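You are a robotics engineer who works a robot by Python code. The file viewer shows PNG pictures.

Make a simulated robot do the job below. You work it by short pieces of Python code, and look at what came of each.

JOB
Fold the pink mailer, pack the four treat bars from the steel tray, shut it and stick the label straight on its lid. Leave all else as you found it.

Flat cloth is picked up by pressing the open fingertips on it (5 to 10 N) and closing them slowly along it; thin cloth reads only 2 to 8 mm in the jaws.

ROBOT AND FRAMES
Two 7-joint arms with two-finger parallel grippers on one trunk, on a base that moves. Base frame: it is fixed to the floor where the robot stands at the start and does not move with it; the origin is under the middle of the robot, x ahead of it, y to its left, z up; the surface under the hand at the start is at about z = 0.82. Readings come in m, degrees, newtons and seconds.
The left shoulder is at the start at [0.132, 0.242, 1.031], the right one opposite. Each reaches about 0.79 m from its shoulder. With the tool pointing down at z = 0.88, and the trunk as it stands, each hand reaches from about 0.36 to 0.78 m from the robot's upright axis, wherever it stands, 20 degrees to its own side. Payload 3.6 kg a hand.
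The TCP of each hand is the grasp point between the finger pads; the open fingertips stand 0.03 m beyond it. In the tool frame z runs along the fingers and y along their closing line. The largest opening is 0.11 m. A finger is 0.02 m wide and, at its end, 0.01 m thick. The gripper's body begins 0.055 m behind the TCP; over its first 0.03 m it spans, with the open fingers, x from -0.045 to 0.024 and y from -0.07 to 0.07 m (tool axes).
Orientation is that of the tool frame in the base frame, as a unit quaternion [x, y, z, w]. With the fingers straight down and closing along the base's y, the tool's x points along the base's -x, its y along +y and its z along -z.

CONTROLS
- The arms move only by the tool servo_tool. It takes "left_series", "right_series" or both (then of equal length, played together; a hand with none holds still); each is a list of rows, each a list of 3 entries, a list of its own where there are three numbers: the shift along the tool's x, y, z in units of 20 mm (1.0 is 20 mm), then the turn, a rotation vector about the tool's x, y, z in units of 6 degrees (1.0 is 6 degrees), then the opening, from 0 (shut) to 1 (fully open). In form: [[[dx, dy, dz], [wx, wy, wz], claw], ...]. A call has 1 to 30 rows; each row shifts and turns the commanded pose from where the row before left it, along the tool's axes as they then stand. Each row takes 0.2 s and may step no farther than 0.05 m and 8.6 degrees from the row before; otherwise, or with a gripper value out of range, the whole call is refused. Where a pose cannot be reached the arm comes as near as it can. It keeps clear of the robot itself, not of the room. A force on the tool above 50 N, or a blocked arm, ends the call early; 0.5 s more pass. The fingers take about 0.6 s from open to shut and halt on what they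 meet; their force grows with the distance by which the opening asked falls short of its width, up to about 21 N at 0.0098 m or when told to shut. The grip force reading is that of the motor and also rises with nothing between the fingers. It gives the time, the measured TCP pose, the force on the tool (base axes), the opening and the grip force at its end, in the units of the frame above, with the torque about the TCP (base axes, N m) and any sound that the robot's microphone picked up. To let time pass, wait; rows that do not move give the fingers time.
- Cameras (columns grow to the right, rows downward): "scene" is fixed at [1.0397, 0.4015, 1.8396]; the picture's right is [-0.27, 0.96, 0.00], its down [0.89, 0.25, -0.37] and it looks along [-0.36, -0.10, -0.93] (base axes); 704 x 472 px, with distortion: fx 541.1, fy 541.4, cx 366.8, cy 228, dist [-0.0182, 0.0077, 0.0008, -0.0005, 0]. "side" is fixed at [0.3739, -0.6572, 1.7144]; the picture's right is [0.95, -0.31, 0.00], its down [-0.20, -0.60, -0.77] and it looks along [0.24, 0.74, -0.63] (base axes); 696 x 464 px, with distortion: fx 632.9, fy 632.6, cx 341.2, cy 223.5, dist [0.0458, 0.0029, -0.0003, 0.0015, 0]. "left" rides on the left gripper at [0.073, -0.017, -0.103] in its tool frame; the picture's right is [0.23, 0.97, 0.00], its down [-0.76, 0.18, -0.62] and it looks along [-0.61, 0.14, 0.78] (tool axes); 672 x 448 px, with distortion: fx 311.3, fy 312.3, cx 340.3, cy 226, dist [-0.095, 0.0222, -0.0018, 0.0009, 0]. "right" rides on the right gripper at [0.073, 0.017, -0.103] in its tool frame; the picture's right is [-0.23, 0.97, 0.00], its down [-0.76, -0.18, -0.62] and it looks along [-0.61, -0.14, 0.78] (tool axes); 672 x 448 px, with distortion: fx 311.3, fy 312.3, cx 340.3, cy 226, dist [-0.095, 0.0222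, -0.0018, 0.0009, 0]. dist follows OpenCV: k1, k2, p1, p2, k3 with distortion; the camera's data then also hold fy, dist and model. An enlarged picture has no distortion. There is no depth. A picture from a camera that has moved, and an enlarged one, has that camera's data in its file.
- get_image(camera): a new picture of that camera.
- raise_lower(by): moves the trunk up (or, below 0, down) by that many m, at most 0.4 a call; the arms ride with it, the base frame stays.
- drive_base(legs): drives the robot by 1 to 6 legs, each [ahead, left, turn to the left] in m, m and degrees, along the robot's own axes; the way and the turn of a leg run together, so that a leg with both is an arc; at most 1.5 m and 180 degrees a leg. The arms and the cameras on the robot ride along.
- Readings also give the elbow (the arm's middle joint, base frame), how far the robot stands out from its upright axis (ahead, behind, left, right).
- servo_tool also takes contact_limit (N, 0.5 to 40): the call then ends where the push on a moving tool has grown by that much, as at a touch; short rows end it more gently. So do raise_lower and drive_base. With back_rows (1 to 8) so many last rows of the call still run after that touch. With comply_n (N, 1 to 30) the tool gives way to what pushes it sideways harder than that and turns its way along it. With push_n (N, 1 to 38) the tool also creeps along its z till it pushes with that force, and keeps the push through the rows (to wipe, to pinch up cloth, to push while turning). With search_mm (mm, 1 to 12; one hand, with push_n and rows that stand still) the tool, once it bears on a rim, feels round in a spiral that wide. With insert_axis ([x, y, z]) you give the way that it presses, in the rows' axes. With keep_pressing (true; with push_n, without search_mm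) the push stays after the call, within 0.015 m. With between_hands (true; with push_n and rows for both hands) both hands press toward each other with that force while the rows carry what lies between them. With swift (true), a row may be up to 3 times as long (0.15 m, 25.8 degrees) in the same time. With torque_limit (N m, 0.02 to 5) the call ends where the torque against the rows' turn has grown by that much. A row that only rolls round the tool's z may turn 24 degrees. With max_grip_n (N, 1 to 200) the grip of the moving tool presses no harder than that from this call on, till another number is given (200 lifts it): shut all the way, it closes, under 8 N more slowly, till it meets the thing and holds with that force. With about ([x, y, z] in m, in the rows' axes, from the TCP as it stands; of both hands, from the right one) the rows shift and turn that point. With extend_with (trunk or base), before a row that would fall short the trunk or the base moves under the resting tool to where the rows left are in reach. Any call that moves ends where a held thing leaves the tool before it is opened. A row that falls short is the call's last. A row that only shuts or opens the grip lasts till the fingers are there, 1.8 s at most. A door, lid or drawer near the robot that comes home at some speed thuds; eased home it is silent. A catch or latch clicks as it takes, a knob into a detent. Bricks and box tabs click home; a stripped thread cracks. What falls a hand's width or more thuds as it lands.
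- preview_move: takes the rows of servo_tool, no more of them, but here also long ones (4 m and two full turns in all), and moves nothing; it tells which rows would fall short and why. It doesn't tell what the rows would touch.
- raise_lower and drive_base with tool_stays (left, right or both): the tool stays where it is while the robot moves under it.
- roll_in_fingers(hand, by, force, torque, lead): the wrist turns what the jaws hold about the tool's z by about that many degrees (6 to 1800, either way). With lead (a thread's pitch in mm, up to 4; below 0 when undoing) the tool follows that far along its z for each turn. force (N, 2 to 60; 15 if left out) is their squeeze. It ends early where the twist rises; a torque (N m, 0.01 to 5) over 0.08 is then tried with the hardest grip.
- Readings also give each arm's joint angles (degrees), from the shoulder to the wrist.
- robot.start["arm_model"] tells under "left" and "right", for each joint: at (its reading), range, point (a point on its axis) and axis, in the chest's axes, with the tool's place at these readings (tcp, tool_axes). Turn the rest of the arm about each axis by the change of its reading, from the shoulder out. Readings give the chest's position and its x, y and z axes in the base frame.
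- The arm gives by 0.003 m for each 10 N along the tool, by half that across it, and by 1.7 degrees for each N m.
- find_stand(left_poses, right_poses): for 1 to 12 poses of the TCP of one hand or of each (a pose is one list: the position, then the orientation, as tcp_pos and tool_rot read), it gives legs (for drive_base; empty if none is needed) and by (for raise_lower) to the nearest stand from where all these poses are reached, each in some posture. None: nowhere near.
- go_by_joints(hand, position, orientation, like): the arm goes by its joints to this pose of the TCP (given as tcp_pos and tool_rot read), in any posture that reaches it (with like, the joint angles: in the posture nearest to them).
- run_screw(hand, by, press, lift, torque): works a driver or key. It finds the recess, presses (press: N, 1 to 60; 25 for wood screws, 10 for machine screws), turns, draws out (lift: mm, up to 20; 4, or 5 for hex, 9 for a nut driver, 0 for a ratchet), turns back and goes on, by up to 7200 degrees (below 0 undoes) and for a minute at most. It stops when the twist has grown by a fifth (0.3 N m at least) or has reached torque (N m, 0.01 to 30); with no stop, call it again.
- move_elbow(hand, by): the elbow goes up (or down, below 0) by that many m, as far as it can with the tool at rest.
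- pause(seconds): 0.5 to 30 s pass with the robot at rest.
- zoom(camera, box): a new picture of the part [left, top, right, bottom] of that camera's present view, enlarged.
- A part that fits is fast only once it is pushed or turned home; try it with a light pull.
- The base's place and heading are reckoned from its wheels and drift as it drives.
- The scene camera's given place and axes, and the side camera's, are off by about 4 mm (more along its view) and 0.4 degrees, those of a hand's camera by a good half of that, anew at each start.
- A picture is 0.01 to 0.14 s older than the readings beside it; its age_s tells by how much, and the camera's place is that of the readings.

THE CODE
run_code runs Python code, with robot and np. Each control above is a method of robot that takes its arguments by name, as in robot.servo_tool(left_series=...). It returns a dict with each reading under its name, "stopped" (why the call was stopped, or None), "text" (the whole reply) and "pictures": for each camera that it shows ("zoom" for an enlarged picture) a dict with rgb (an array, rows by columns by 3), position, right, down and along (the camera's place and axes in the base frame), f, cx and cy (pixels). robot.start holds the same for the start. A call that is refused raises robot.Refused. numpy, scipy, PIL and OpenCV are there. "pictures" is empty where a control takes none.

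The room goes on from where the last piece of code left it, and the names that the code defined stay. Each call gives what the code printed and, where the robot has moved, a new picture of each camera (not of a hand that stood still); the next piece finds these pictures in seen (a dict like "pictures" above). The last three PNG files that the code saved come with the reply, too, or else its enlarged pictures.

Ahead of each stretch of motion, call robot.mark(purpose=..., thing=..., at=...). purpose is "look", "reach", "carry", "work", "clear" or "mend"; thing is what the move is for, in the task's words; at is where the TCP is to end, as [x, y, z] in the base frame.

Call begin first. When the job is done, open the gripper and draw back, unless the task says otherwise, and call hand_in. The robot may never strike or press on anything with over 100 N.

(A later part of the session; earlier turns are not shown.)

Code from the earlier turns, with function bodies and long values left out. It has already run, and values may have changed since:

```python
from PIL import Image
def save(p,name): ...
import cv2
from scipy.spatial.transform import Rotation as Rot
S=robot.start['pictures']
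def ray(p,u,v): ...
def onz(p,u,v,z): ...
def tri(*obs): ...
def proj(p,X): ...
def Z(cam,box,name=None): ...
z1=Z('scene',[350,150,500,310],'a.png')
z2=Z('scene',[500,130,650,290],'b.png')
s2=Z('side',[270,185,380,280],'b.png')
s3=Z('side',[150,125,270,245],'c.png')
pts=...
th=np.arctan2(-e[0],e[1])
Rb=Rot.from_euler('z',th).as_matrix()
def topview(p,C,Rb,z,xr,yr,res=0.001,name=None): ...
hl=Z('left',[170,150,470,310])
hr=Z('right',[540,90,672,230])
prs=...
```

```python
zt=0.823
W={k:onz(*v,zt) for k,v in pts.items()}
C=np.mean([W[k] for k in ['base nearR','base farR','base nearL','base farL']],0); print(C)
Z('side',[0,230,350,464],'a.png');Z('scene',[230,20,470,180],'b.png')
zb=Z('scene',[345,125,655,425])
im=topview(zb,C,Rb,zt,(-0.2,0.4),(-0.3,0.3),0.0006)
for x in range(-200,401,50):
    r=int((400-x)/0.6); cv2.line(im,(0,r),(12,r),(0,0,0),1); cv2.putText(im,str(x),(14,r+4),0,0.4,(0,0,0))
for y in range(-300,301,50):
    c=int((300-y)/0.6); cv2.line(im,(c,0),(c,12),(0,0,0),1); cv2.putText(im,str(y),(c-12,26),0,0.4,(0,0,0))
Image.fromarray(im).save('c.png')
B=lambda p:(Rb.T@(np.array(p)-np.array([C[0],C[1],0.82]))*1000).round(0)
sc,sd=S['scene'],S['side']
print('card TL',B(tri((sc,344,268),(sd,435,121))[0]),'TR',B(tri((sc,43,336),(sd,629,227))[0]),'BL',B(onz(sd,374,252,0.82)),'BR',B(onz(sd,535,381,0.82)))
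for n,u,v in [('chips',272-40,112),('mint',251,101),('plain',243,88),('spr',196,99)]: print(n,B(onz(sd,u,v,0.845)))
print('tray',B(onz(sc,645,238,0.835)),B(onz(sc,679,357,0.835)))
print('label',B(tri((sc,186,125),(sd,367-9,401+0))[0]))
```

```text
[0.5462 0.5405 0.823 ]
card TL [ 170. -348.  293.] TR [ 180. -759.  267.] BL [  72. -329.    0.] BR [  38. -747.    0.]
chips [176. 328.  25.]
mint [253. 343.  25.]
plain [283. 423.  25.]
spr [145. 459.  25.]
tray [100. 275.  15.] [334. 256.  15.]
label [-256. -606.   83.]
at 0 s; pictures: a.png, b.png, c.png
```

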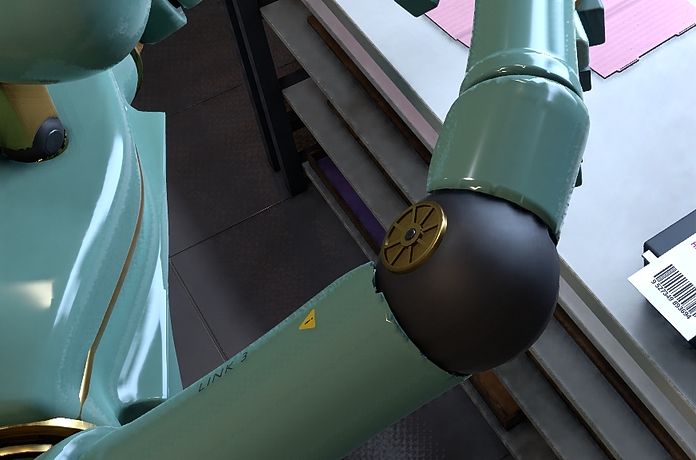

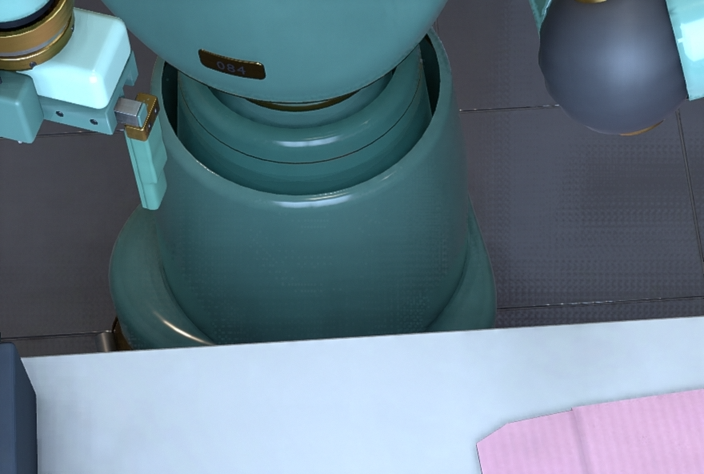

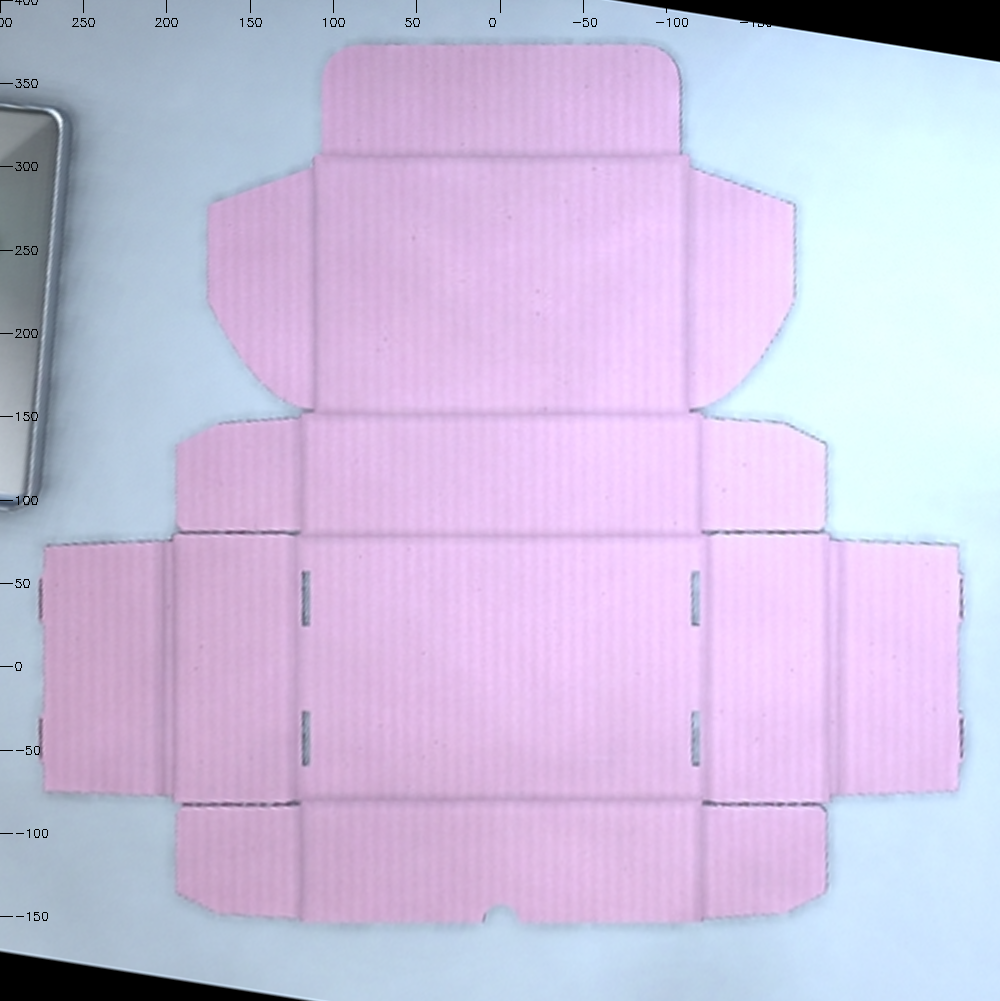

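```python
za=Z('side',[0,230,350,464])
n=np.array([0.941,0.338,0])
print('leg foot',onz(za,297,194,0),n@onz(za,297,194,0), 'edge at',0.479)
# shelf edges: intersect planes from side cam and left cam
def plane(p,a,b):
    o,d1=ray(p,*a);_,d2=ray(p,*b);m=np.cross(d1,d2);m/=np.linalg.norm(m);return m,m@o
for nm,a,b in [('table',(287,0),(412,143)),('sh1',(262,8),(400,173)),('sh2',(283,90),(385,215)),('sh3',(300,165),(370,252))]:
    m,c=plane(za,a,b); o,d=ray(za,*a)
    print(nm,[ (z,round(float(n@onz(za,*a,z)),3)) for z in (0.82,0.6,0.5,0.4,0.3,0.2,0.1)])
hl0=S['left']
for nm,a in [('table',(400,131)),('sh1',(400,111)),('sh2',(400,91)),('sh3',(400,72)),('sh4',(400,55))]:
    print(nm,[ (z,round(float(n@onz(hl0,*a,z)),3)) for z in (0.82,0.7,0.6,0.5,0.4,0.3,0.2,0.1)])
AM=robot.start['arm_model']
def fk(h,q,full=False):
    m=AM[h];R=np.eye(3);t=np.zeros(3);P=[];A=[]
    for i in range(7):
        a=np.array(m['axis'][i]);a=a/np.linalg.norm(a);p=np.array(m['point'][i])
        P.append(R@p+t);A.append(R@a)
        Ri=Rot.from_rotvec(a*np.radians(q[i]-m['at'][i])).as_matrix()
        t=R@(p-Ri@p)+t;R=R@Ri
    T=R@np.array(m['tcp'])+t;O=R@np.array(m['tool_axes']).T
    return (T,O,np.array(P),np.array(A)) if full else (T,O)
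st=robot.start
ch=np.array(st['chest position']);CA=np.array(st['chest axes']).T
for h in('left','right'):
    T,O=fk(h,st[h+'_joint angles']);print(ch+CA@T,st[h+'_tcp_pos'],Rot.from_matrix(CA@O).as_quat())
    print(fk(h,[0]*7,True)[2:],)
```

```text
leg foot [0.198 0.989 0.   ] 0.5205676637272726 edge at 0.479
table [(0.82, 0.447), (0.6, 0.525), (0.5, 0.561), (0.4, 0.596), (0.3, 0.631), (0.2, 0.667), (0.1, 0.702)]
sh1 [(0.82, 0.419), (0.6, 0.49), (0.5, 0.523), (0.4, 0.555), (0.3, 0.588), (0.2, 0.62), (0.1, 0.652)]
sh2 [(0.82, 0.383), (0.6, 0.445), (0.5, 0.473), (0.4, 0.501), (0.3, 0.53), (0.2, 0.558), (0.1, 0.586)]
sh3 [(0.82, 0.352), (0.6, 0.406), (0.5, 0.431), (0.4, 0.456), (0.3, 0.481), (0.2, 0.506), (0.1, 0.53)]
table [(0.82, 0.473), (0.7, 0.523), (0.6, 0.564), (0.5, 0.605), (0.4, 0.646), (0.3, 0.688), (0.2, 0.729), (0.1, 0.77)]
sh1 [(0.82, 0.453), (0.7, 0.495), (0.6, 0.529), (0.5, 0.564), (0.4, 0.598), (0.3, 0.633), (0.2, 0.668), (0.1, 0.702)]
sh2 [(0.82, 0.435), (0.7, 0.469), (0.6, 0.497), (0.5, 0.525), (0.4, 0.554), (0.3, 0.582), (0.2, 0.61), (0.1, 0.639)]
sh3 [(0.82, 0.418), (0.7, 0.446), (0.6, 0.468), (0.5, 0.491), (0.4, 0.514), (0.3, 0.536), (0.2, 0.559), (0.1, 0.582)]
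sh4 [(0.82, 0.405), (0.7, 0.426), (0.6, 0.444), (0.5, 0.462), (0.4, 0.48), (0.3, 0.498), (0.2, 0.516), (0.1, 0.534)]
[0.244  0.58   1.0103] [0.2449, 0.5789, 1.0105] [-0.0007  1.     -0.0001  0.0008]
(array([[ 0.0192,  0.1735,  0.0001],
       [ 0.0193,  0.2415,  0.0001],
       [ 0.0192,  0.2415, -0.0935],
       [ 0.0485,  0.2415, -0.3119],
       [ 0.0194,  0.2415, -0.4041],
       [ 0.0195,  0.2416, -0.5999],
       [ 0.0195,  0.2417, -0.6548]]), array([[ 0.0001, -1.    , -0.0002],
       [ 1.    ,  0.0001,  0.0007],
       [-0.0006, -0.0002,  1.    ],
       [ 0.0001, -1.    , -0.0002],
       [-0.0006, -0.0003,  1.    ],
       [-0.0001, -0.8661,  0.4999],
       [-0.0005, -0.0003,  1.    ]]))
[0.4924 0.025  1.0399] [0.4928, 0.0249, 1.0401] [ 0.0001  1.     -0.0005  0.0004]
(array([[ 0.0192, -0.1739,  0.0001],
       [ 0.0192, -0.2419,  0.0001],
       [ 0.0192, -0.2419, -0.0936],
       [ 0.0485, -0.2418, -0.3119],
       [ 0.0194, -0.2418, -0.4041],
       [ 0.0195, -0.2418, -0.6   ],
       [ 0.0195, -0.2418, -0.6551]]), array([[ 0.0001, -1.    , -0.0002],
       [-1.    , -0.0001, -0.0007],
       [ 0.0008,  0.0002, -1.    ],
       [ 0.0001, -1.    , -0.0002],
       [ 0.0007,  0.0002, -1.    ],
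       [ 0.0005, -0.8658, -0.5004],
       [ 0.0009,  0.0002, -1.    ]]))
at 0 s; pictures: 031_zoom.png
```

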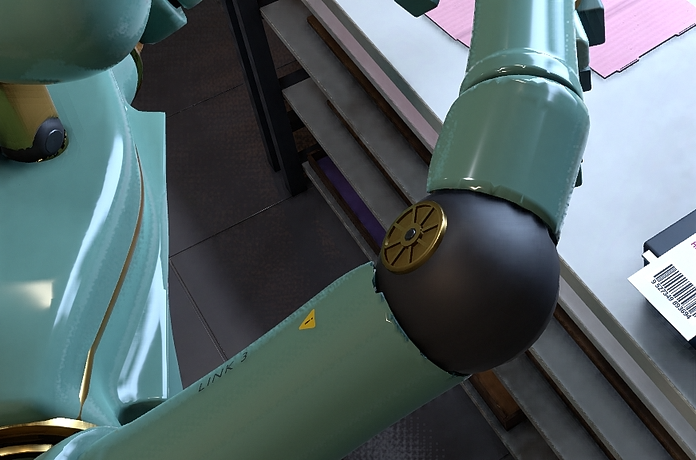

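```python
def dump(r,keys=None):
    for k in ['stopped','t']+[h+s for h in('left','right') for s in('_tcp_pos','_tool_rot','_force','_gripper_width','_joint angles','_elbow')]+['robot x, y, heading','chest position','trunk travel left (down, up)']:
        if k in r: print(k,r[k])
C0=C.copy();Rb0=Rb.copy()
tgt=C[:2]+Rb[:2,:2]@np.array([-0.515,-0.02]); d=tgt-np.array([-0.0029,0.001]); a=np.radians(19.8)
leg=Rot.from_euler('z',-a/2).as_matrix()[:2,:2]@d/(np.sin(a/2)/(a/2)); print(tgt,leg)
robot.mark(purpose='reach',thing='pink mailer',at=[0.543,0.496,1.04])
r=robot.drive_base(legs=[[float(leg[0]),float(leg[1]),19.8]])
print(r['text']); last=r
```

```text
[0.0875 0.3055] [0.1421 0.2859]
t: 2.8
left_tcp_pos: [0.1296, 0.9409, 1.0106]
left_tool_rot: [-0.168, 0.986, 0.0, 0.0]
left_force: [-0.8, 0.5, -0.5]
left_ft_torque: [-0.01, 0.02, 0.01]
left_gripper_width: 0.11
left_finger_force: 0.0
left_joint angles: [126.4, 15.3, 65.9, 109.4, 21.9, 126.4, 4.5]
left_elbow: [0.3565, 0.7768, 1.1339]
right_tcp_pos: [0.5474, 0.4989, 1.0404]
right_tool_rot: [-0.168, 0.986, 0.0, -0.001]
right_force: [-0.4, -0.2, -0.4]
right_ft_torque: [0.01, 0.03, 0.01]
right_gripper_width: 0.1101
right_finger_force: 0.0
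right_joint angles: [140.7, 6.2, -94.6, 82.1, -95.9, 114.8, -142.5]
right_elbow: [0.5464, 0.2101, 1.201]
trunk travel left (down, up): [-0.15, 0.613]
robot x, y, heading: [0.0915, 0.3112, 19.5]
stands out: [0.551, 0.305, 0.649, 0.309]
chest position: [0.1984, 0.3506, 1.0382]
chest axes: [[0.8963, 0.3143, -0.3128], [-0.3308, 0.9437, 0.0003], [0.2953, 0.1032, 0.9498]]
at 3 s; pictures: scene, right, left, side
```

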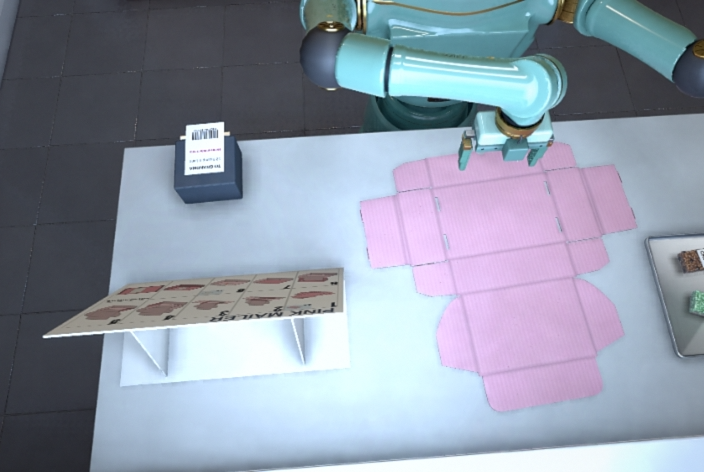

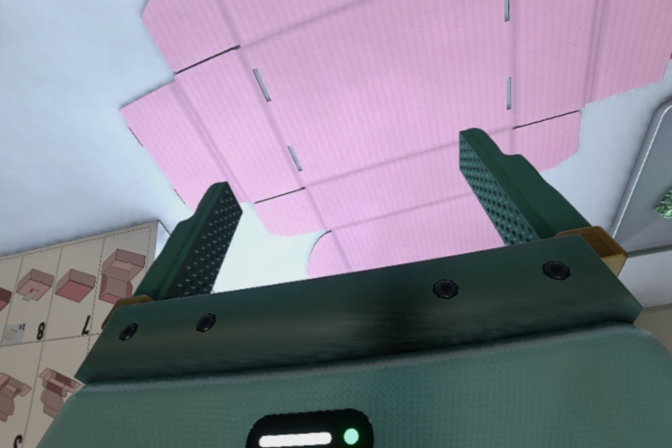

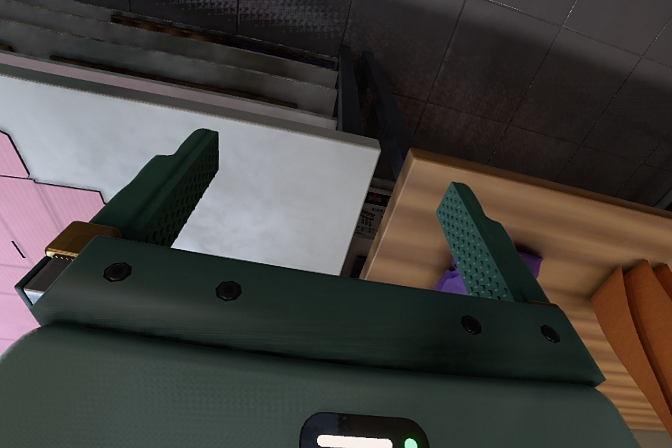

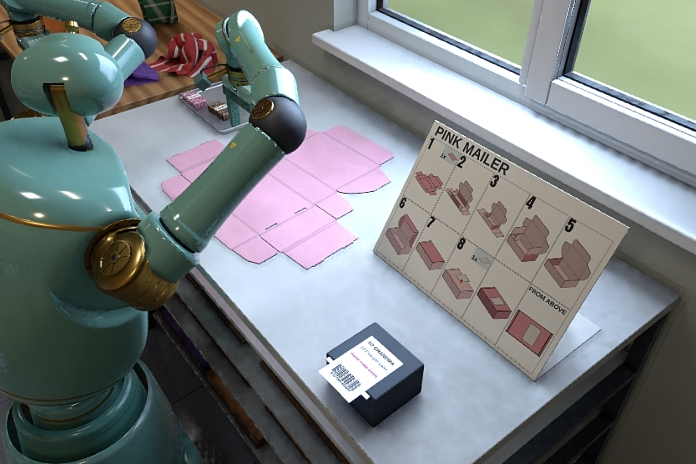

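```python
h1=Z('right',[110,20,350,240],'a.png');h2=Z('right',[440,0,672,170],'b.png');f1=Z('scene',[450,105,565,180],'c.png')
hR=seen['right']
```

```text
at 3 s; pictures: a.png, b.png, c.png
```

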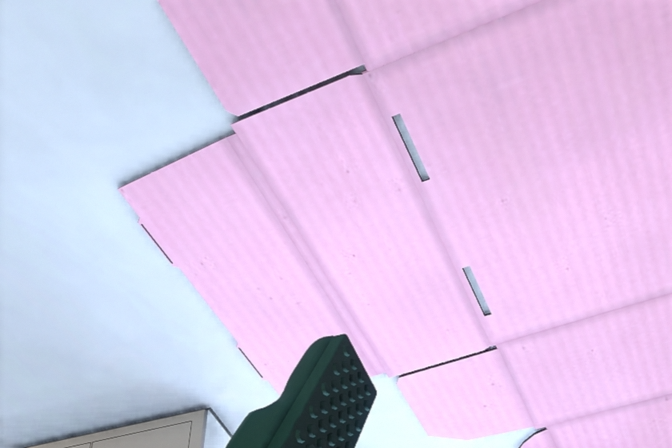

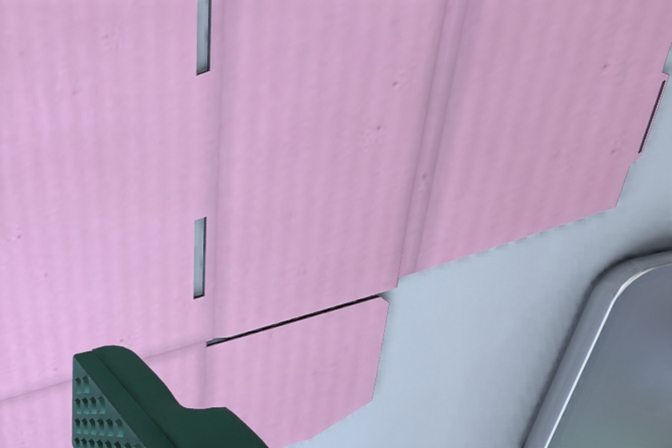

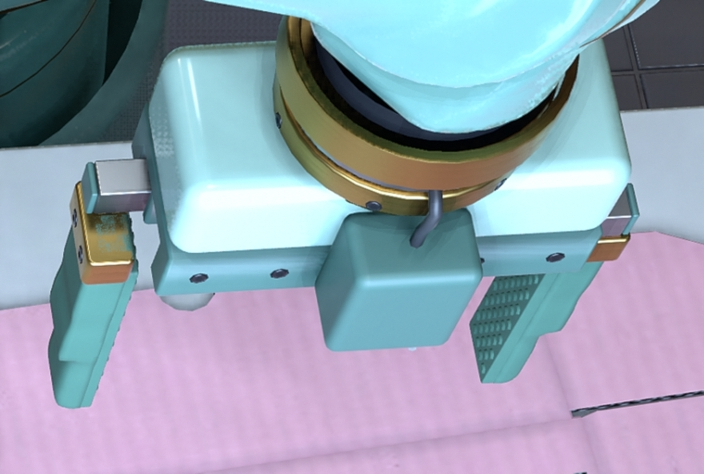

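```python
def Bp(p,Cc=None,R=None):
    Cc=C if Cc is None else Cc; R=Rb if R is None else R
    return (R.T@(np.array(p)-np.array([Cc[0],Cc[1],0.82]))*1000).round(1)
ob={'slotR1a':(h1,396,115),'slotR1b':(h1,426,180),'slotR2a':(h1,466,267),'slotR2b':(h1,488,315),'R inner near':(h1,121,188),'R side near':(h1,233,124),'base nearR':(h1,365,68),'base farR':(h1,496,347),'lid root R':(h1,546,429),
'slotL1b':(h2,203,73),'slotL2a':(h2,200,219),'slotL2b':(h2,198,298),'base farL':(h2,206,344),'L inner far':(h2,617,207),'L side far':(h2,397,287)}
for k,v in ob.items(): print(k,Bp(W[k]),Bp(onz(*v,0.823)))
def toolpts(r,h,P):
    return np.array(r[h+'_tcp_pos'])+Rot.from_quat(r[h+'_tool_rot']).apply(np.array(P))
P=[[sx*0.01,sy*0.055,0.03] for sx in(1,-1) for sy in(1,-1)]
X=toolpts(last,'right',P)
print(P);print('scene',proj(f1,X));print('h1',proj(h1,X));print('h2',proj(h2,X))
```

```text
slotR1a [ -58.1 -116.4    3. ] [ -55.1 -112.6    3. ]
slotR1b [ -26.4 -116.7    3. ] [ -22.5 -112.7    3. ]
slotR2a [  25.6 -116.6    3. ] [  28.6 -113.     3. ]
slotR2b [  57.7 -116.6    3. ] [  61.3 -113.3    3. ]
R inner near [ -73.1 -273.6    3. ] [ -70.7 -268.     3. ]
R side near [ -80.3 -196.4    3. ] [ -77.5 -191.5    3. ]
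base nearR [ -80.1 -121.2    3. ] [ -77.7 -116.7    3. ]
base farR [  80.8 -121.     3. ] [  83.9 -117.4    3. ]
lid root R [ 154.9 -113.2    3. ] [ 157.5 -110.1    3. ]
slotL1b [-26.2 116.6   3. ] [-20.9 121.    3. ]
slotL2a [ 25.8 117.2   3. ] [ 30.2 120.5   3. ]
slotL2b [ 57.4 117.    3. ] [ 62.9 120.1   3. ]
base farL [ 81.  121.2   3. ] [ 85.4 123.7   3. ]
L inner far [ 73.5 273.6   3. ] [ 79.  278.6   3. ]
L side far [ 81.2 196.1   3. ] [ 85.3 200.5   3. ]
[[0.01, 0.055, 0.03], [0.01, -0.055, 0.03], [-0.01, 0.055, 0.03], [-0.01, -0.055, 0.03]]
scene [[480.0252 341.5326]
 [ 97.5054 362.5682]
 [492.187  403.631 ]
 [106.6642 424.9995]]
h1 [[783.9566 243.1247]
 [350.2473 336.1843]
 [783.886  317.2318]
 [382.05   396.4708]]
h2 [[  63.4537  361.1791]
 [-473.6463  476.4229]
 [  63.3661  452.9523]
 [-434.2622  551.0809]]
at 3 s; pictures: none, as the robot has not moved
```

```python
lib=r'''
import numpy as np, cv2
from PIL import Image
from scipy.spatial.transform import Rotation as Rot, Slerp
class G: pass
g=G()
def Rz(a): return Rot.from_euler('z',a,degrees=True).as_matrix()
def Ry(a): return Rot.from_euler('y',a,degrees=True).as_matrix()
def Rx(a): return Rot.from_euler('x',a,degrees=True).as_matrix()
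def unit(v): v=np.array(v,float); return v/np.linalg.norm(v)
# work frame: mm, origin g.O (m, readings frame), axes g.R
def b2w(p): return np.array(p,float)/1000@g.R.T+g.O
def w2b(p): return (np.array(p,float)-g.O)@g.R*1000
DOWN=np.array([[-1,0,0],[0,1,0],[0,0,-1.]]).T
def meas(h,r=None):
    r=r or g.last
    return w2b(r[h+'_tcp_pos']),g.R.T@Rot.from_quat(r[h+'_tool_rot']).as_matrix()
def frc(h,r=None):
    r=r or g.last
    return (np.array(r[h+'_force'])@g.R).round(1),(np.array(r[h+'_ft_torque'])@g.R).round(2)
def cmd(h):
    p,R,w=g.cmd[h]; return w2b(p),g.R.T@R,w
def sync(h,w=None):
    r=g.last; g.cmd[h]=(np.array(r[h+'_tcp_pos'],float),Rot.from_quat(r[h+'_tool_rot']).as_matrix(),g.cmd[h][2] if w is None else w)
def at(pt,R,loc,w):   # pose that puts tool point loc (mm) at pt
    return (np.array(pt,float)-R@np.array(loc,float),R,w)
def ang(A,B): return np.degrees(np.linalg.norm(Rot.from_matrix(A.T@B).as_rotvec()))
def lerp(a,b,t):
    return (a[0]+(b[0]-a[0])*t,a[1]@Rot.from_rotvec(Rot.from_matrix(a[1].T@b[1]).as_rotvec()*t).as_matrix(),a[2]+(b[2]-a[2])*t)
def dense(wps,blend=0.0,vp=35.,vr=7.,vw=40.):
    cost=lambda a,b:max(np.linalg.norm(b[0]-a[0])/vp,ang(a[1],b[1])/vr,abs(b[2]-a[2])/vw,1e-6)
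    out=[wps[0]];cur=wps[0]
    for i in range(1,len(wps)):
        if i<len(wps)-1 and blend>0:
            l0=max(np.linalg.norm(wps[i][0]-wps[i-1][0]),1e-3);l1=max(np.linalg.norm(wps[i+1][0]-wps[i][0]),1e-3)
            a=lerp(wps[i],wps[i-1],min(.5,blend/l0));b=lerp(wps[i],wps[i+1],min(.5,blend/l1))
            out.append(a)
            for t in np.linspace(0,1,9)[1:]: out.append(lerp(lerp(a,wps[i],t),lerp(wps[i],b,t),t))
        else: out.append(wps[i])
    s=np.concatenate([[0],np.cumsum([cost(out[i],out[i+1]) for i in range(len(out)-1)])])
    return out,s
def path(wps,blend=0.,vp=35.,vr=7.,vw=40.,n=None,ease=True):
    out,s=dense(wps,blend,vp,vr,vw)
    if n is None: n=max(1,int(np.ceil(s[-1]+(1.5 if ease else 0)-1e-6)))
    v=np.ones(n)
    if ease and n>=4: v[0]=.55;v[-1]=.3;v[-2]=.7
    u=np.cumsum(v)/v.sum()*s[-1]; res=[]
    for x in u:
        i=min(max(np.searchsorted(s,x-1e-9)-1,0),len(out)-2)
        res.append(lerp(out[i],out[i+1],(x-s[i])/(s[i+1]-s[i])))
    return res
def rows(h,P,start=None):
    p,R,w=start or cmd(h);out=[]
    for q,Q,ww in P:
        out.append([[float(x) for x in R.T@(q-p)/20],[float(x) for x in np.degrees(Rot.from_matrix(R.T@Q).as_rotvec())/6],float(np.clip(ww/110,0,1))]);p,R=q,Q
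    return out
def padto(P,n,h): return list(P)+[P[-1] if len(P) else cmd(h)]*(n-len(P))
def status():
    r=g.last
    for h in('left','right'):
        p,R=meas(h);c=cmd(h)
        print(h,'tcp',p.round(1),'err',(p-c[0]).round(1),'rot err',np.degrees(Rot.from_matrix(R@c[1].T).as_rotvec()).round(1),'F,T',*frc(h),'w',r[h+'_gripper_width'],r[h+'_finger_force'],'q',r[h+'_joint angles'],'elb',w2b(r[h+'_elbow']).round(0))
    print('t',r['t'],'stopped',r['stopped'],'chest',w2b(r['chest position']).round(0),[l for l in r['text'].split('\n') if not l.startswith(('left_','right_','t:','chest','trunk','robot x','stands'))])
def go(left=None,right=None,quiet=False,**kw):
    D={h:P for h,P in(('left',left),('right',right)) if P is not None}
    n=max(len(P) for P in D.values());D={h:padto(P,n,h) for h,P in D.items()}
    for i in range(0,n,30):
        a={h+'_series':rows(h,P[i:i+30]) for h,P in D.items()}
        r=g.robot.servo_tool(**a,**kw);g.last=r
        for h,P in D.items():
            p,R,w=P[i:i+30][-1];g.cmd[h]=(b2w(p),g.R@R,w)
            if r['stopped']: sync(h)
        if r['stopped']: break
    if not quiet: status()
    return r
def prev(left=None,right=None):
    D={h:P for h,P in(('left',left),('right',right)) if P is not None}
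    n=max(len(P) for P in D.values());D={h:padto(P,n,h) for h,P in D.items()}
    k=int(np.ceil(n/30));idx=list(range(n-1,-1,-k))[::-1]
    r=g.robot.preview_move(**{h+'_series':rows(h,[P[i] for i in idx]) for h,P in D.items()});print('preview:',r['text'])
def mark(purpose,thing,pose): g.robot.mark(purpose=purpose,thing=thing,at=[round(float(x),4) for x in b2w(pose[0])])
def fk(h,q):
    m=g.AM[h];R=np.eye(3);t=np.zeros(3);P=[];A=[]
    for i in range(7):
        a=unit(m['axis'][i]);p=np.array(m['point'][i])
        P.append(R@p+t);A.append(R@a)
        Ri=cv2.Rodrigues(a*np.radians(q[i]-m['at'][i]))[0]
        t=R@(p-Ri@p)+t;R=R@Ri
    return R@np.array(m['tcp'])+t,R@np.array(m['tool_axes']).T,np.array(P),np.array(A)
def chest():
    r=g.last;return np.array(r['chest position']),np.array(r['chest axes']).T
def ik(h,pose,q,ch=None,it=25,mid=0.15):
    c,CA=ch or chest();pt=CA.T@(b2w(pose[0])-c);Rt=CA.T@g.R@pose[1]
    rg=np.array(g.AM[h]['range']);q=np.array(q,float)
    for k in range(it):
        T,O,P,A=fk(h,q);e=np.concatenate([pt-T,0.25*Rot.from_matrix(Rt@O.T).as_rotvec()])
        J=np.vstack([np.cross(A,T-P).T,0.25*A.T]);Ji=J.T@np.linalg.inv(J@J.T+1e-4*np.eye(6))
        m=np.minimum(q-rg[:,0],rg[:,1]-q);gr=np.where(m<30,(30-m)/30,0)**2*np.sign(rg.mean(1)-q)
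        dq=Ji@e+(np.eye(7)-Ji@J)@gr*mid*(k<it-6)
        dq*=min(1,0.3/max(abs(dq).max(),1e-9));q=np.clip(q+np.degrees(dq),rg[:,0],rg[:,1])
        if k>=it-6 and np.linalg.norm(e)<2e-4: break
    T,O,P,A=fk(h,q)
    return q,np.linalg.norm(pt-T)*1000,ang(Rt,O),w2b(P@CA.T+c)
def iktrack(h,P,q=None,ch=None,every=0):
    q=np.array(g.last[h+'_joint angles']) if q is None else q;rg=np.array(g.AM[h]['range']);worst=0;mm=999
    for i,p in enumerate(P):
        q,e,a,J=ik(h,p,q,ch,it=10);worst=max(worst,e+a*3);mm=min(mm,np.minimum(q-rg[:,0],rg[:,1]-q).min())
        if every and i%every==0: print('  ',i,q.round(0),round(e,1),round(a,1),'elb',J[3].round(0))
    print(h,'ik worst',round(worst,1),'min margin',round(mm,1),'q',q.round(0),'elbow',J[3].round(0));return q
def fixcam(p,cam):
    if cam in('left','right'): return p
    Rc,tc=g.camfix[cam];q=dict(p);q['position']=Rc@np.array(p['position'])+tc
    for k in('right','down','along'): q[k]=Rc@np.array(p[k])
    return q
'''
open('/workdir/lib.py','w').write(lib) if False else None
exec(lib)
g.robot=robot;g.last=last;g.AM=AM
g.R=Rz(np.degrees(th)-0.33);g.O=np.array([C[0],C[1],0.82])+Rb@np.array([0.004,0.0038,0])
Rc=Rz(-0.33);tc=g.O-Rc@np.array([C[0],C[1],0.82])
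g.camfix={'scene':(Rc,tc),'side':(Rc,tc)}
g.cmd={h:(None,None,110.) for h in('left','right')};sync('left');sync('right');status()
RL=Rz(-90)@DOWN;RR=Rz(90)@DOWN
print(RL,RR)
hold=at((20,38,3+15),Rx(-15)@RL,(0,0,30),80)
lift=at((-160,-55,15),Ry(-5)@RR,(0,45,30),90)
print(hold,lift)
L0=cmd('left');R0=cmd('right')
PL=path([L0,(hold[0]+[0,20,70],hold[1],80),hold],blend=60);PR=path([R0,(lift[0]+[0,0,60],lift[1],90),lift],blend=50)
print(len(PL),len(PR))
qL=iktrack('left',PL,every=3);qR=iktrack('right',PR,every=3)
prev(PL,PR)
```

```text
left tcp [-216.4  533.5  190.6] err [0. 0. 0.] rot err [0. 0. 0.] F,T [-0.5  0.8 -0.5] [-0.    0.02  0.01] w 0.11 0.0 q [126.4, 15.3, 65.9, 109.4, 21.9, 126.4, 4.5] elb [-78. 290. 314.]
right tcp [-20.2 -42.1 220.4] err [0. 0. 0.] rot err [0. 0. 0.] F,T [-0.4 -0.  -0.4] [0.02 0.02 0.01] w 0.1101 0.0 q [140.7, 6.2, -94.6, 82.1, -95.9, 114.8, -142.5] elb [-141. -304.  381.]
t 2.8 stopped None chest [-399.  -32.  218.] []
[[-0.  1.  0.]
 [ 1.  0.  0.]
 [ 0.  0. -1.]] [[-0. -1.  0.]
 [-1.  0.  0.]
 [ 0.  0. -1.]]
(array([20.    , 45.7646, 46.9778]), array([[-0.    ,  1.    ,  0.    ],
       [ 0.9659,  0.    , -0.2588],
       [-0.2588, -0.    , -0.9659]]), 80) (array([-117.7859,  -55.    ,   48.8078]), array([[-0.    , -0.9962,  0.0872],
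       [-1.    ,  0.    ,  0.    ],
       [-0.    , -0.0872, -0.9962]]), 90)
19 17
   0 [126.  12.  67. 112.  22. 126.   3.] 0.0 0.0 elb [-70. 273. 315.]
   3 [126.  -6.  71. 124.  20. 125.  -5.] 0.0 0.0 elb [-65. 172. 316.]
   6 [122. -23.  73. 130.  17. 133. -13.] 6.4 1.4 elb [-82.  85. 293.]
   9 [112. -23.  67. 132.   6. 156. -32.] 83.0 17.5 elb [-73.  83. 244.]
   12 [108. -23.  66. 133.   4. 164. -37.] 177.8 35.3 elb [-71.  83. 224.]
   15 [102. -23.  62. 137.   8. 164. -36.] 283.2 54.1 elb [-72.  82. 195.]
   18 [ 82. -23.  41. 138.   3. 164. -32.] 331.3 63.7 elb [-95.  78. 103.]
left ik worst 522.3 min margin 0.0 q [ 82. -23.  41. 138.   3. 164. -32.] elbow [-95.  78. 103.]
   0 [ 140.    7.  -94.   84.  -96.  114. -144.] 0.0 0.0 elb [-138. -307.  376.]
   3 [ 139.    9.  -94.   92.  -96.  110. -156.] 0.0 0.0 elb [-136. -318.  370.]
   6 [ 139.   10.  -95.  100.  -95.  104. -168.] 0.0 0.0 elb [-136. -326.  368.]
   9 [ 141.   11.  -99.  108.  -92.   96. -172.] 0.1 8.2 elb [-142. -330.  376.]
   12 [ 142.   11. -103.  115.  -91.   87. -172.] 0.2 19.4 elb [-145. -331.  381.]
   15 [ 142.    8. -112.  121.  -91.   72. -172.] 0.2 20.6 elb [-141. -313.  379.]
right ik worst 71.1 min margin 0.0 q [ 143.    6. -114.  121.  -91.   69. -172.] elbow [-141. -307.  381.]
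preview: left hand would fall short: row 8, 9, 10, 11, 12, 13, 14, 15, 16, 17, 18 (row 8: joint 2, 6 at its end (1 is at the shoulder); short by 0.014 m and 2.0 degrees; another posture of the arm reaches the last pose; with extend_with the robot looks for a place from which the rows are in reach)
right hand would fall short: row 9, 10, 11, 12, 13, 14, 15 (row 9: joint 7 at its end (1 is at the shoulder); short by 0.004 m and 5.0 degrees; another posture of the arm reaches the last pose; with extend_with the robot looks for a place from which the rows are in reach)
at 3 s; pictures: scene, side
```

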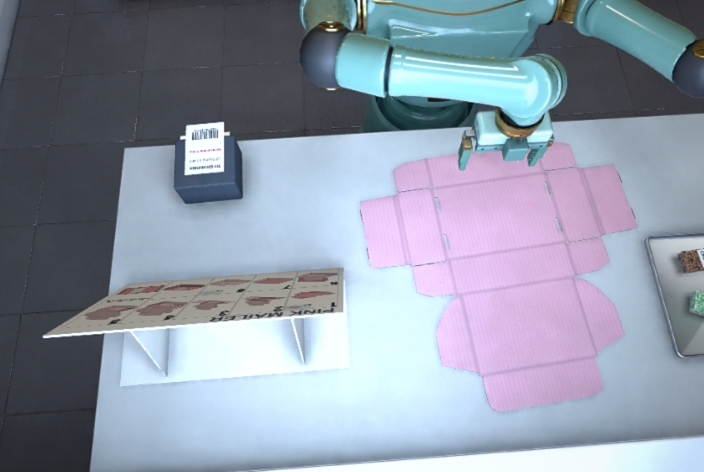

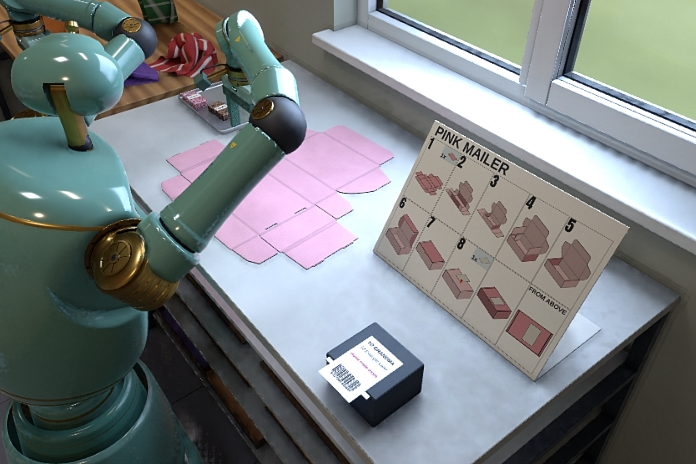

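```python
import time
lib2=r'''
def fkfast(h):
    m=g.AM[h];T,O,P,A=fk(h,[0]*7);return T,O,P,A
g.Z={h:fkfast(h) for h in('left','right')}
def sols(h,pose,n=40,ch=None,seed=0):
    rs=np.random.RandomState(seed);rg=np.array(g.AM[h]['range']);out=[]
    for i in range(n):
        q0=np.array([rs.uniform(20,160),rs.uniform(0,80),rs.uniform(-130,30),rs.uniform(50,120),rs.uniform(-150,150),rs.choice([-1,1])*rs.uniform(50,130),rs.uniform(-150,150)])
        q,e,a,J=ik(h,pose,q0,ch,it=30,mid=0.05)
        if e<1 and a<1: out.append((q,J,np.minimum(q-rg[:,0],rg[:,1]-q).min()))
    return out
'''
exec(lib2)
t0=time.time()
for nm,R in(('cam out',RR),('cam near',DOWN),('cam in',RL)):
  for pos in((-118,-55,49),(0,-200,40)):
    print(nm,pos)
    s=sols('right',(np.array(pos,float),R,90),n=30)
    s.sort(key=lambda x:(np.sign(x[0][5]),x[1][3][2]))
    for q,J,m in s[::2]: print('   ',q.round(0),J[3].round(0),round(m))
print(time.time()-t0)
```

```text
cam out (-118, -55, 49)
    [  92.    9.  -71.  118.  142. -146.   68.] [-104. -325.  136.] 18
    [ 105.   12.  -82.  118.  132. -121.   52.] [ -97. -341.  198.] 26
    [123.  12. -98. 118. 129. -95.  37.] [-106. -340.  286.] 26
    [ 100.   11.  -78.  118. -139.  129.  143.] [ -98. -337.  175.] 25
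    [ 105.   12.  -82.  118. -131.  122.  148.] [ -97. -341.  198.] 24
    [ 126.   12. -101.  118. -104.   91.  161.] [-110. -338.  302.] 11
cam out (0, -200, 40)
    [  86.   28.  -59.  105.  138. -151.   36.] [-144. -425.  120.] 13
    [ 105.   34.  -82.  105.  129. -119.   16.] [-144. -449.  200.] 35
    [ 142.   24. -130.  105.  136.  -72.  -12.] [-159. -406.  358.] 17
    [  92.   31.  -67.  105. -152.  138.  102.] [-144. -437.  147.] 12
    [ 102.   34.  -79.  105. -135.  122.  113.] [-143. -448.  188.] 29
    [ 125.   32. -108.  105. -106.   93.  126.] [-149. -442.  285.] 39
cam near (-118, -55, 49)
    [  97.   11.  -75.  118.  137. -136.  151.] [-100. -332.  157.] 21
    [ 102.   12.  -80.  118.  133. -126.  144.] [ -98. -339.  185.] 26
    [  96.   10.  -74.  118. -146.  137. -132.] [-100. -332.  155.] 18
    [ 103.   12.  -80.  118. -134.  124. -123.] [ -97. -340.  190.] 26
    [ 110.   13.  -87.  118. -124.  113. -117.] [ -98. -343.  224.] 26
cam near (0, -200, 40)
    [  87.   29.  -60.  105.  138. -150.  125.] [-144. -427.  122.] 14
    [  89.   30.  -62.  105.  135. -144.  121.] [-144. -431.  132.] 20
    [  92.   31.  -66.  105.  133. -138.  117.] [-144. -437.  146.] 26
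    [ 149.   17. -141.  105.  144.  -61.   68.] [-166. -372.  393.] 6
    [ 100.   33.  -76.  105. -138.  125. -158.] [-143. -446.  180.] 14
    [ 104.   34.  -82.  105. -132.  120. -155.] [-144. -449.  197.] 17
    [ 107.   34.  -85.  105. -128.  116. -153.] [-144. -450.  209.] 19
cam in (-118, -55, 49)
    [  98.   11.  -75.  118.  136. -134. -120.] [-100. -333.  162.] 26
    [ 162.   -7. -132.  118.  154.  -45.  172.] [-202. -236.  449.] 0
    [  95.   10.  -73.  118. -149.  140.  -44.] [-101. -330.  149.] 15
    [  99.   11.  -76.  118. -142.  132.  -39.] [ -99. -335.  167.] 22
    [ 116.   13.  -92.  118. -116.  104.  -23.] [-101. -344.  255.] 26
    [ 122.   12.  -97.  118. -108.   96.  -21.] [-106. -341.  285.] 26
    [ 141.    7. -114.  118.  -85.   70.  -18.] [-137. -311.  374.] 26
cam in (0, -200, 40)
    [  84.   27.  -55.  105.  143. -160. -137.] [-145. -418.  107.] 4
    [ 137.   27. -124.  105.  133.  -78.  172.] [-155. -420.  337.] 0
    [  92.   31.  -66.  105. -152.  138.  -78.] [-144. -437.  146.] 12
    [  97.   33.  -73.  105. -143.  129.  -71.] [-143. -444.  168.] 21
    [ 109.   34.  -87.  105. -126.  113.  -61.] [-144. -451.  216.] 38
    [ 113.   34.  -93.  105. -120.  107.  -59.] [-145. -451.  235.] 39
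    [ 136.   28. -122.  105.  -92.   79.  -52.] [-155. -422.  333.] 25
3.428049325942993
at 3 s; pictures: none, as the robot has not moved
```

```python
def show(h,nm,pose,n=40):
    s=[x for x in sols(h,pose,n=n) if x[1][3][2]>150]
    print(nm)
    for sg in(1,-1):
        t=[x for x in s if np.sign(x[0][5])==sg]; t.sort(key=lambda x:x[1][3][2])
        if t:
            for x in (t[0],t[len(t)//2],t[-1]): print('    ','A' if sg>0 else 'B',x[0].round(0),x[1][3].round(0),round(x[2]))
show('right','ear front',at((-90,-180,35),Rx(45)@DOWN,(0,0,30),0))
show('right','ear back',at((90,-180,35),Rx(45)@DOWN,(0,0,30),0))
show('right','ear back cam up',at((90,-180,35),Rx(45)@RR,(0,0,30),0))
show('right','side lift',at((0,-280,0),Rx(5)@DOWN,(0,-50,30),0))
show('right','side top',at((0,-100,150),Rx(5)@DOWN,(0,-50,30),0))
show('right','flap0 camup lean45',at((80,-150,180),Rx(45)@RR,(0,0,15),0))
show('right','flap1 camup lean45',at((40,-100,180),Rz(-110)@Rx(45)@RR,(0,0,15),0))
show('right','flap0 camdown lean70',at((80,-150,180),Rx(70)@RL,(0,0,15),0))
show('right','flap1 camdown lean70',at((40,-100,180),Rz(-110)@Rx(70)@RL,(0,0,15),0))
show('right','label cam left',at((-250,-590,85),Ry(-85)@RL,(0,0,25),0))
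show('right','label cam right',at((-250,-590,85),Ry(-85)@RR,(0,0,25),0))
show('right','label put cam left',at((-40,0,90),Ry(-70)@RL,(0,0,25),0))
show('right','label put cam right',at((-40,0,90),Ry(-70)@RR,(0,0,25),0))
show('left','lid lift cam out',at((297,125,0),Rz(15)@Ry(3)@RL,(0,50,30),0))
show('left','lid lift cam out nearer',at((270,125,0),Rz(15)@Ry(3)@RL,(0,50,30),0))
```

```text
ear front
     A [ 142.   58. -135.  127.  -53.   41. -163.] [-263. -541.  299.] 9
     A [ -35.  124.   41.  127.  -49.   40. -165.] [-262. -537.  308.] 7
     A [-22. 138.  22. 127. -12.  32. 165.] [-248. -492.  376.] 7
     B [ 90.  65. -73. 127. 130. -69.  68.] [-275. -557.  169.] 17
     B [ 118.   65. -106.  127.  136.  -55.   56.] [-271. -558.  231.] 17
     B [ 148.   54. -142.  127.  155.  -38.   31.] [-260. -532.  319.] 5
ear back
     A [ 127.   34. -126.   80.  -37.   62.  170.] [-157. -455.  283.] 2
     A [ 132.   31. -135.   80.  -27.   61.  164.] [-155. -442.  303.] 8
     A [ 134.   29. -140.   80.  -20.   60.  160.] [-153. -432.  315.] 7
     B [ 95.  39. -73.  80. 141. -86.  55.] [-164. -471.  162.] 23
     B [111.  40. -98.  80. 154. -73.  42.] [-162. -475.  219.] 10
     B [ 137.   26. -146.   80. -159.  -60.    6.] [-150. -419.  329.] 1
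ear back cam up
     A [ 94.  38. -70.  80. -91.  87.  95.] [-164. -469.  156.] 61
     A [ 113.   39. -102.   80.  -62.   71.   90.] [-162. -474.  228.] 45
     A [ 135.   28. -142.   80.  -17.   60.   68.] [-152. -428.  320.] 5
     B [104.  40. -87.  80. 148. -78. -42.] [-163. -475.  195.] 16
     B [ 136.   26. -145.   80. -161.  -60.  -83.] [-151. -421.  326.] 2
     B [ 137.   26. -146.   80. -159.  -60.  -83.] [-151. -419.  329.] 1
side lift
     A [  98.   41.  -75.  107. -132.  118. -160.] [-169. -480.  176.] 12
     A [ 103.   42.  -81.  107. -127.  113. -157.] [-169. -482.  192.] 15
     A [ 110.   42.  -90.  107. -119.  105. -153.] [-170. -484.  219.] 19
     B [  97.   40.  -73.  107.  128. -120.  101.] [-169. -478.  169.] 36
     B [ 111.   42.  -92.  107.  127. -103.   92.] [-170. -484.  224.] 37
     B [ 144.   30. -136.  107.  137.  -65.   67.] [-177. -433.  361.] 11
side top
     A [ 116.    8.  -69.   86. -134.  137. -156.] [ -97. -319.  263.] 16
     A [ 122.   10.  -78.   86. -120.  125. -150.] [-104. -326.  291.] 22
     A [ 130.   11.  -89.   86. -104.  112. -146.] [-118. -330.  329.] 26
     B [ 109.    5.  -61.   86.  154. -152.  140.] [ -92. -305.  233.] 10
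     B [ 116.    8.  -70.   86.  149. -136.  126.] [ -98. -319.  265.] 15
     B [ 169.  -10. -145.   86. -164.  -74.   52.] [-230. -218.  467.] 0
flap0 camup lean45
     A [  93.   24.  -40.   80. -121.  119.  100.] [-126. -410.  157.] 43
     A [123.  36. -93.  80. -67.  82. 102.] [-157. -456.  281.] 47
     A [ 149.   25. -138.   80.  -20.   69.   79.] [-179. -408.  386.] 9
     B [  92.   22.  -37.   80.  139. -123.    3.] [-124. -402.  150.] 25
     B [125.  35. -96.  80. 162. -81. -33.] [-158. -455.  287.] 2
     B [ 151.   22. -143.   80. -156.  -70.  -67.] [-181. -397.  396.] 4
flap1 camup lean45
     A [ 114.   10.  -74.  109.  161.  163. -155.] [ -97. -330.  251.] 1
     A [ 137.   12.  -97.  109. -146.  118. -111.] [-133. -336.  358.] 18
     A [ 143.   11. -103.  109. -137.  109. -104.] [-146. -330.  383.] 27
     B [ 122.   12.  -82.  109.  119. -144.  160.] [-106. -337.  288.] 12
     B [ 129.   12.  -89.  109.  116. -131.  154.] [-116. -339.  321.] 18
     B [ 166.    0. -126.  109.  116.  -73.  133.] [-222. -269.  468.] 4
flap0 camdown lean70
     A [ 91.  37. -55.  83. -75.  83. -80.] [-163. -465.  150.] 60
     A [101.  41. -72.  83. -58.  74. -85.] [-168. -480.  191.] 61
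     A [119.  42. -99.  83. -33.  67. -96.] [-173. -483.  253.] 48
     B [ 98.  40. -66.  83. 160. -77. 141.] [-166. -476.  176.] 4
     B [ 137.   35. -130.   83. -148.  -67.  100.] [-175. -459.  323.] 16
     B [ 145.  -21.  147.   83.  -28. -140.  102.] [-143. -202.  371.] 0
flap1 camdown lean70
     A [ 146.    2. -113.  118. -162.  121.   88.] [-149. -284.  396.] 2
     A [ 149.    1. -115.  118. -159.  117.   92.] [-157. -278.  406.] 5
     A [ 170.  -12. -130.  118. -131.   83.  117.] [-236. -201.  467.] 0
     B [ 125.    8.  -96.  118.  109. -156.    1.] [-105. -317.  300.] 8
     B [ 130.    7. -101.  118.  105. -146.   -3.] [-113. -313.  324.] 18
     B [ 146.    3. -113.  118.  100. -121.   -9.] [-148. -285.  394.] 24
label cam left
     A [  91.  145. -113.  123.   24.   47.  115.] [-654. -452.  274.] 2
     A [ -8. 129. -86. 123.  36. 138.  41.] [-351. -542.  366.] 18
     A [ 15. 129. -95. 123.  44. 114.  58.] [-421. -535.  385.] 18
     B [  81.  142. -113.  123. -118.  -55.  -48.] [-630. -468.  307.] 5
     B [ 160.   51.   98.  123.  -19. -158.  -17.] [-315. -543.  348.] 6
     B [  -3.  128.  -88.  123.  -43. -133.  -37.] [-363. -542.  371.] 19
label cam right
     A [-66.  26.  69. 123. -15.  39. -26.] [-682. -413.  174.] 0
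     A [  54.  134. -108.  123.   45.   78.  -99.] [-548. -505.  368.] 13
     A [  42.  132. -105.  123.   46.   89. -107.] [-508. -517.  381.] 15
     B [  70.  139. -111.  123. -106.  -63.  127.] [-601. -484.  336.] 8
     B [ 166.   51.   96.  123.  -29. -148.  154.] [-332. -543.  357.] 4
     B [  26.  130.  -99.  123.  -69. -104.  129.] [-455. -529.  387.] 17
label put cam left
     A [ 116.   -7. -104.  127.  139.  161.  -40.] [ -94. -235.  247.] 3
     A [ 149.  -20. -117.  127. -162.  112.   23.] [-169. -166.  389.] 2
     A [ 155.  -23. -118.  127. -155.  104.   31.] [-191. -149.  406.] 0
     B [ 124.  -10. -108.  127.   98. -147.  -80.] [-104. -222.  288.] 13
     B [ 124.  -10. -108.  127.   98. -147.  -80.] [-104. -222.  288.] 13
     B [ 124.  -10. -108.  127.   98. -147.  -80.] [-104. -222.  288.] 13
label put cam right
     A [ 152.  -21. -118.  127. -159.  109. -154.] [-178. -159.  397.] 2
     A [ 152.  -21. -118.  127. -159.  109. -154.] [-178. -159.  397.] 2
     A [ 152.  -21. -118.  127. -159.  109. -154.] [-178. -159.  397.] 2
     B [ 119.   -8. -105.  127.  100. -155.  102.] [ -97. -230.  263.] 9
     B [ 140.  -16. -114.  127.   93. -125.   97.] [-138. -189.  356.] 7
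     B [ 154.  -22. -118.  127.   90. -106.   96.] [-185. -154.  402.] 1
lid lift cam out
lid lift cam out nearer
     A [ 98.  -3.  -4.  24. 135. 135.  65.] [-50. 161. 183.] 20
     A [ 108.    8.  -84.   24. -132.  116.   88.] [-46. 193. 214.] 22
     A [ 118.    4. -136.   24.  -74.  102.   91.] [-48. 182. 242.] 11
     B [  98.   -6.   12.   24.   38. -134.  -19.] [-52. 151. 184.] 17
     B [ 104.  -14.   66.   24.  -24. -123.  -35.] [-56. 128. 204.] 9
     B [ 116.    6. -127.   24.  161. -104.  -24.] [-47. 186. 238.] 3
at 3 s; pictures: none, as the robot has not moved
```

```python
def jpath(h,q0,q1,n=11):
    c,CA=chest()
    for t in np.linspace(0,1,n):
        T,O,P,A=fk(h,np.array(q0)+(np.array(q1)-np.array(q0))*t)
        print('  ',round(t,1),'tcp',w2b(CA@T+c).round(0),'wrist',w2b(CA@P[5]+c).round(0),'elb',w2b(CA@P[3]+c).round(0))
RLf=Ry(-5)@RL
pre=(np.array([-105,130,200.]),RLf,90)
s=[x for x in sols('left',pre,n=60) if x[0][5]<0 and x[1][3][2]>150]; s.sort(key=lambda x:x[1][3][2])
for x in s: print(x[0].round(0),x[1][3].round(0),round(x[2]))
q0=g.last['left_joint angles']
jpath('left',q0,s[len(s)//2][0])
def fwpose(a,r=72.0,Y=70,w=90):
    a=np.radians(a);return at((-80-r*np.cos(a),Y,1.0+r*np.sin(a)),RLf,(0,-w/2,30),w)
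P=path([pre,fwpose(0)])+[fwpose(a) for a in range(0,121,6)]
iktrack('left',P,q=s[len(s)//2][0],every=4)
hold=at((-8,-55,3),DOWN,(0,0,30),90)
P=path([cmd('right'),hold]);iktrack('right',P);prev(right=P)
```

```text
[ 134.   50.  -78.  130.  164. -128.   45.] [-142.  409.  313.] 0
[ 136.   50.  -80.  130.  163. -126.   43.] [-145.  410.  319.] 1
[ 146.   51.  -93.  130.  160. -116.   34.] [-166.  413.  348.] 4
[ 153.   50. -100.  130.  158. -110.   29.] [-179.  413.  366.] 6
[ 154.   50. -101.  130.  158. -110.   28.] [-181.  413.  368.] 6
[ 158.   50. -105.  130.  158. -107.   25.] [-189.  411.  378.] 6
   0.0 tcp [-216.  533.  193.] wrist [-216.  533.  383.] elb [-75. 289. 316.]
   0.1 tcp [-306.  576.  284.] wrist [-267.  496.  452.] elb [-86. 304. 333.]
   0.2 tcp [-401.  571.  404.] wrist [-308.  440.  505.] elb [-98. 316. 348.]
   0.3 tcp [-477.  495.  532.] wrist [-332.  373.  541.] elb [-110.  328.  360.]
   0.4 tcp [-507.  351.  631.] wrist [-337.  302.  559.] elb [-122.  338.  370.]
   0.5 tcp [-471.  177.  667.] wrist [-324.  236.  561.] elb [-132.  348.  376.]
   0.6 tcp [-378.   28.  626.] wrist [-295.  181.  548.] elb [-142.  359.  380.]
   0.7 tcp [-261.  -49.  523.] wrist [-254.  141.  522.] elb [-151.  371.  380.]
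   0.8 tcp [-164.  -41.  394.] wrist [-208.  119.  486.] elb [-160.  384.  378.]
   0.9 tcp [-112.   31.  279.] wrist [-161.  116.  441.] elb [-169.  398.  373.]
   1.0 tcp [-105.  130.  200.] wrist [-122.  130.  389.] elb [-179.  413.  366.]
   0 [ 150.   50. -100.  132.  155. -108.   30.] 0.0 0.0 elb [-170.  409.  359.]
   4 [ 132.   40. -104.  138.  126.  -94.   39.] 0.0 0.0 elb [-106.  364.  309.]
   8 [ 129.   37. -106.  138.  121.  -92.   41.] 0.0 0.0 elb [-93. 350. 297.]
   12 [ 132.   38. -104.  135.  128.  -94.   38.] 0.0 0.0 elb [-102.  354.  314.]
   16 [ 134.   39. -103.  131.  133.  -97.   34.] 0.0 0.0 elb [-107.  357.  322.]
   20 [ 134.   38. -102.  125.  135.  -99.   29.] 0.0 0.0 elb [-106.  356.  323.]
   24 [ 133.   38. -102.  119.  134. -100.   25.] 0.0 0.0 elb [-101.  352.  316.]
left ik worst 0.0 min margin 5.6 q [ 130.   37. -102.  114.  133. -100.   21.] elbow [-96. 348. 307.]
right ik worst 0.0 min margin 29.9 q [ 120.    9. -102.   94. -107.   95. -131.] elbow [-100. -325.  272.]
preview: every row is in reach
at 3 s; pictures: scene, side
```

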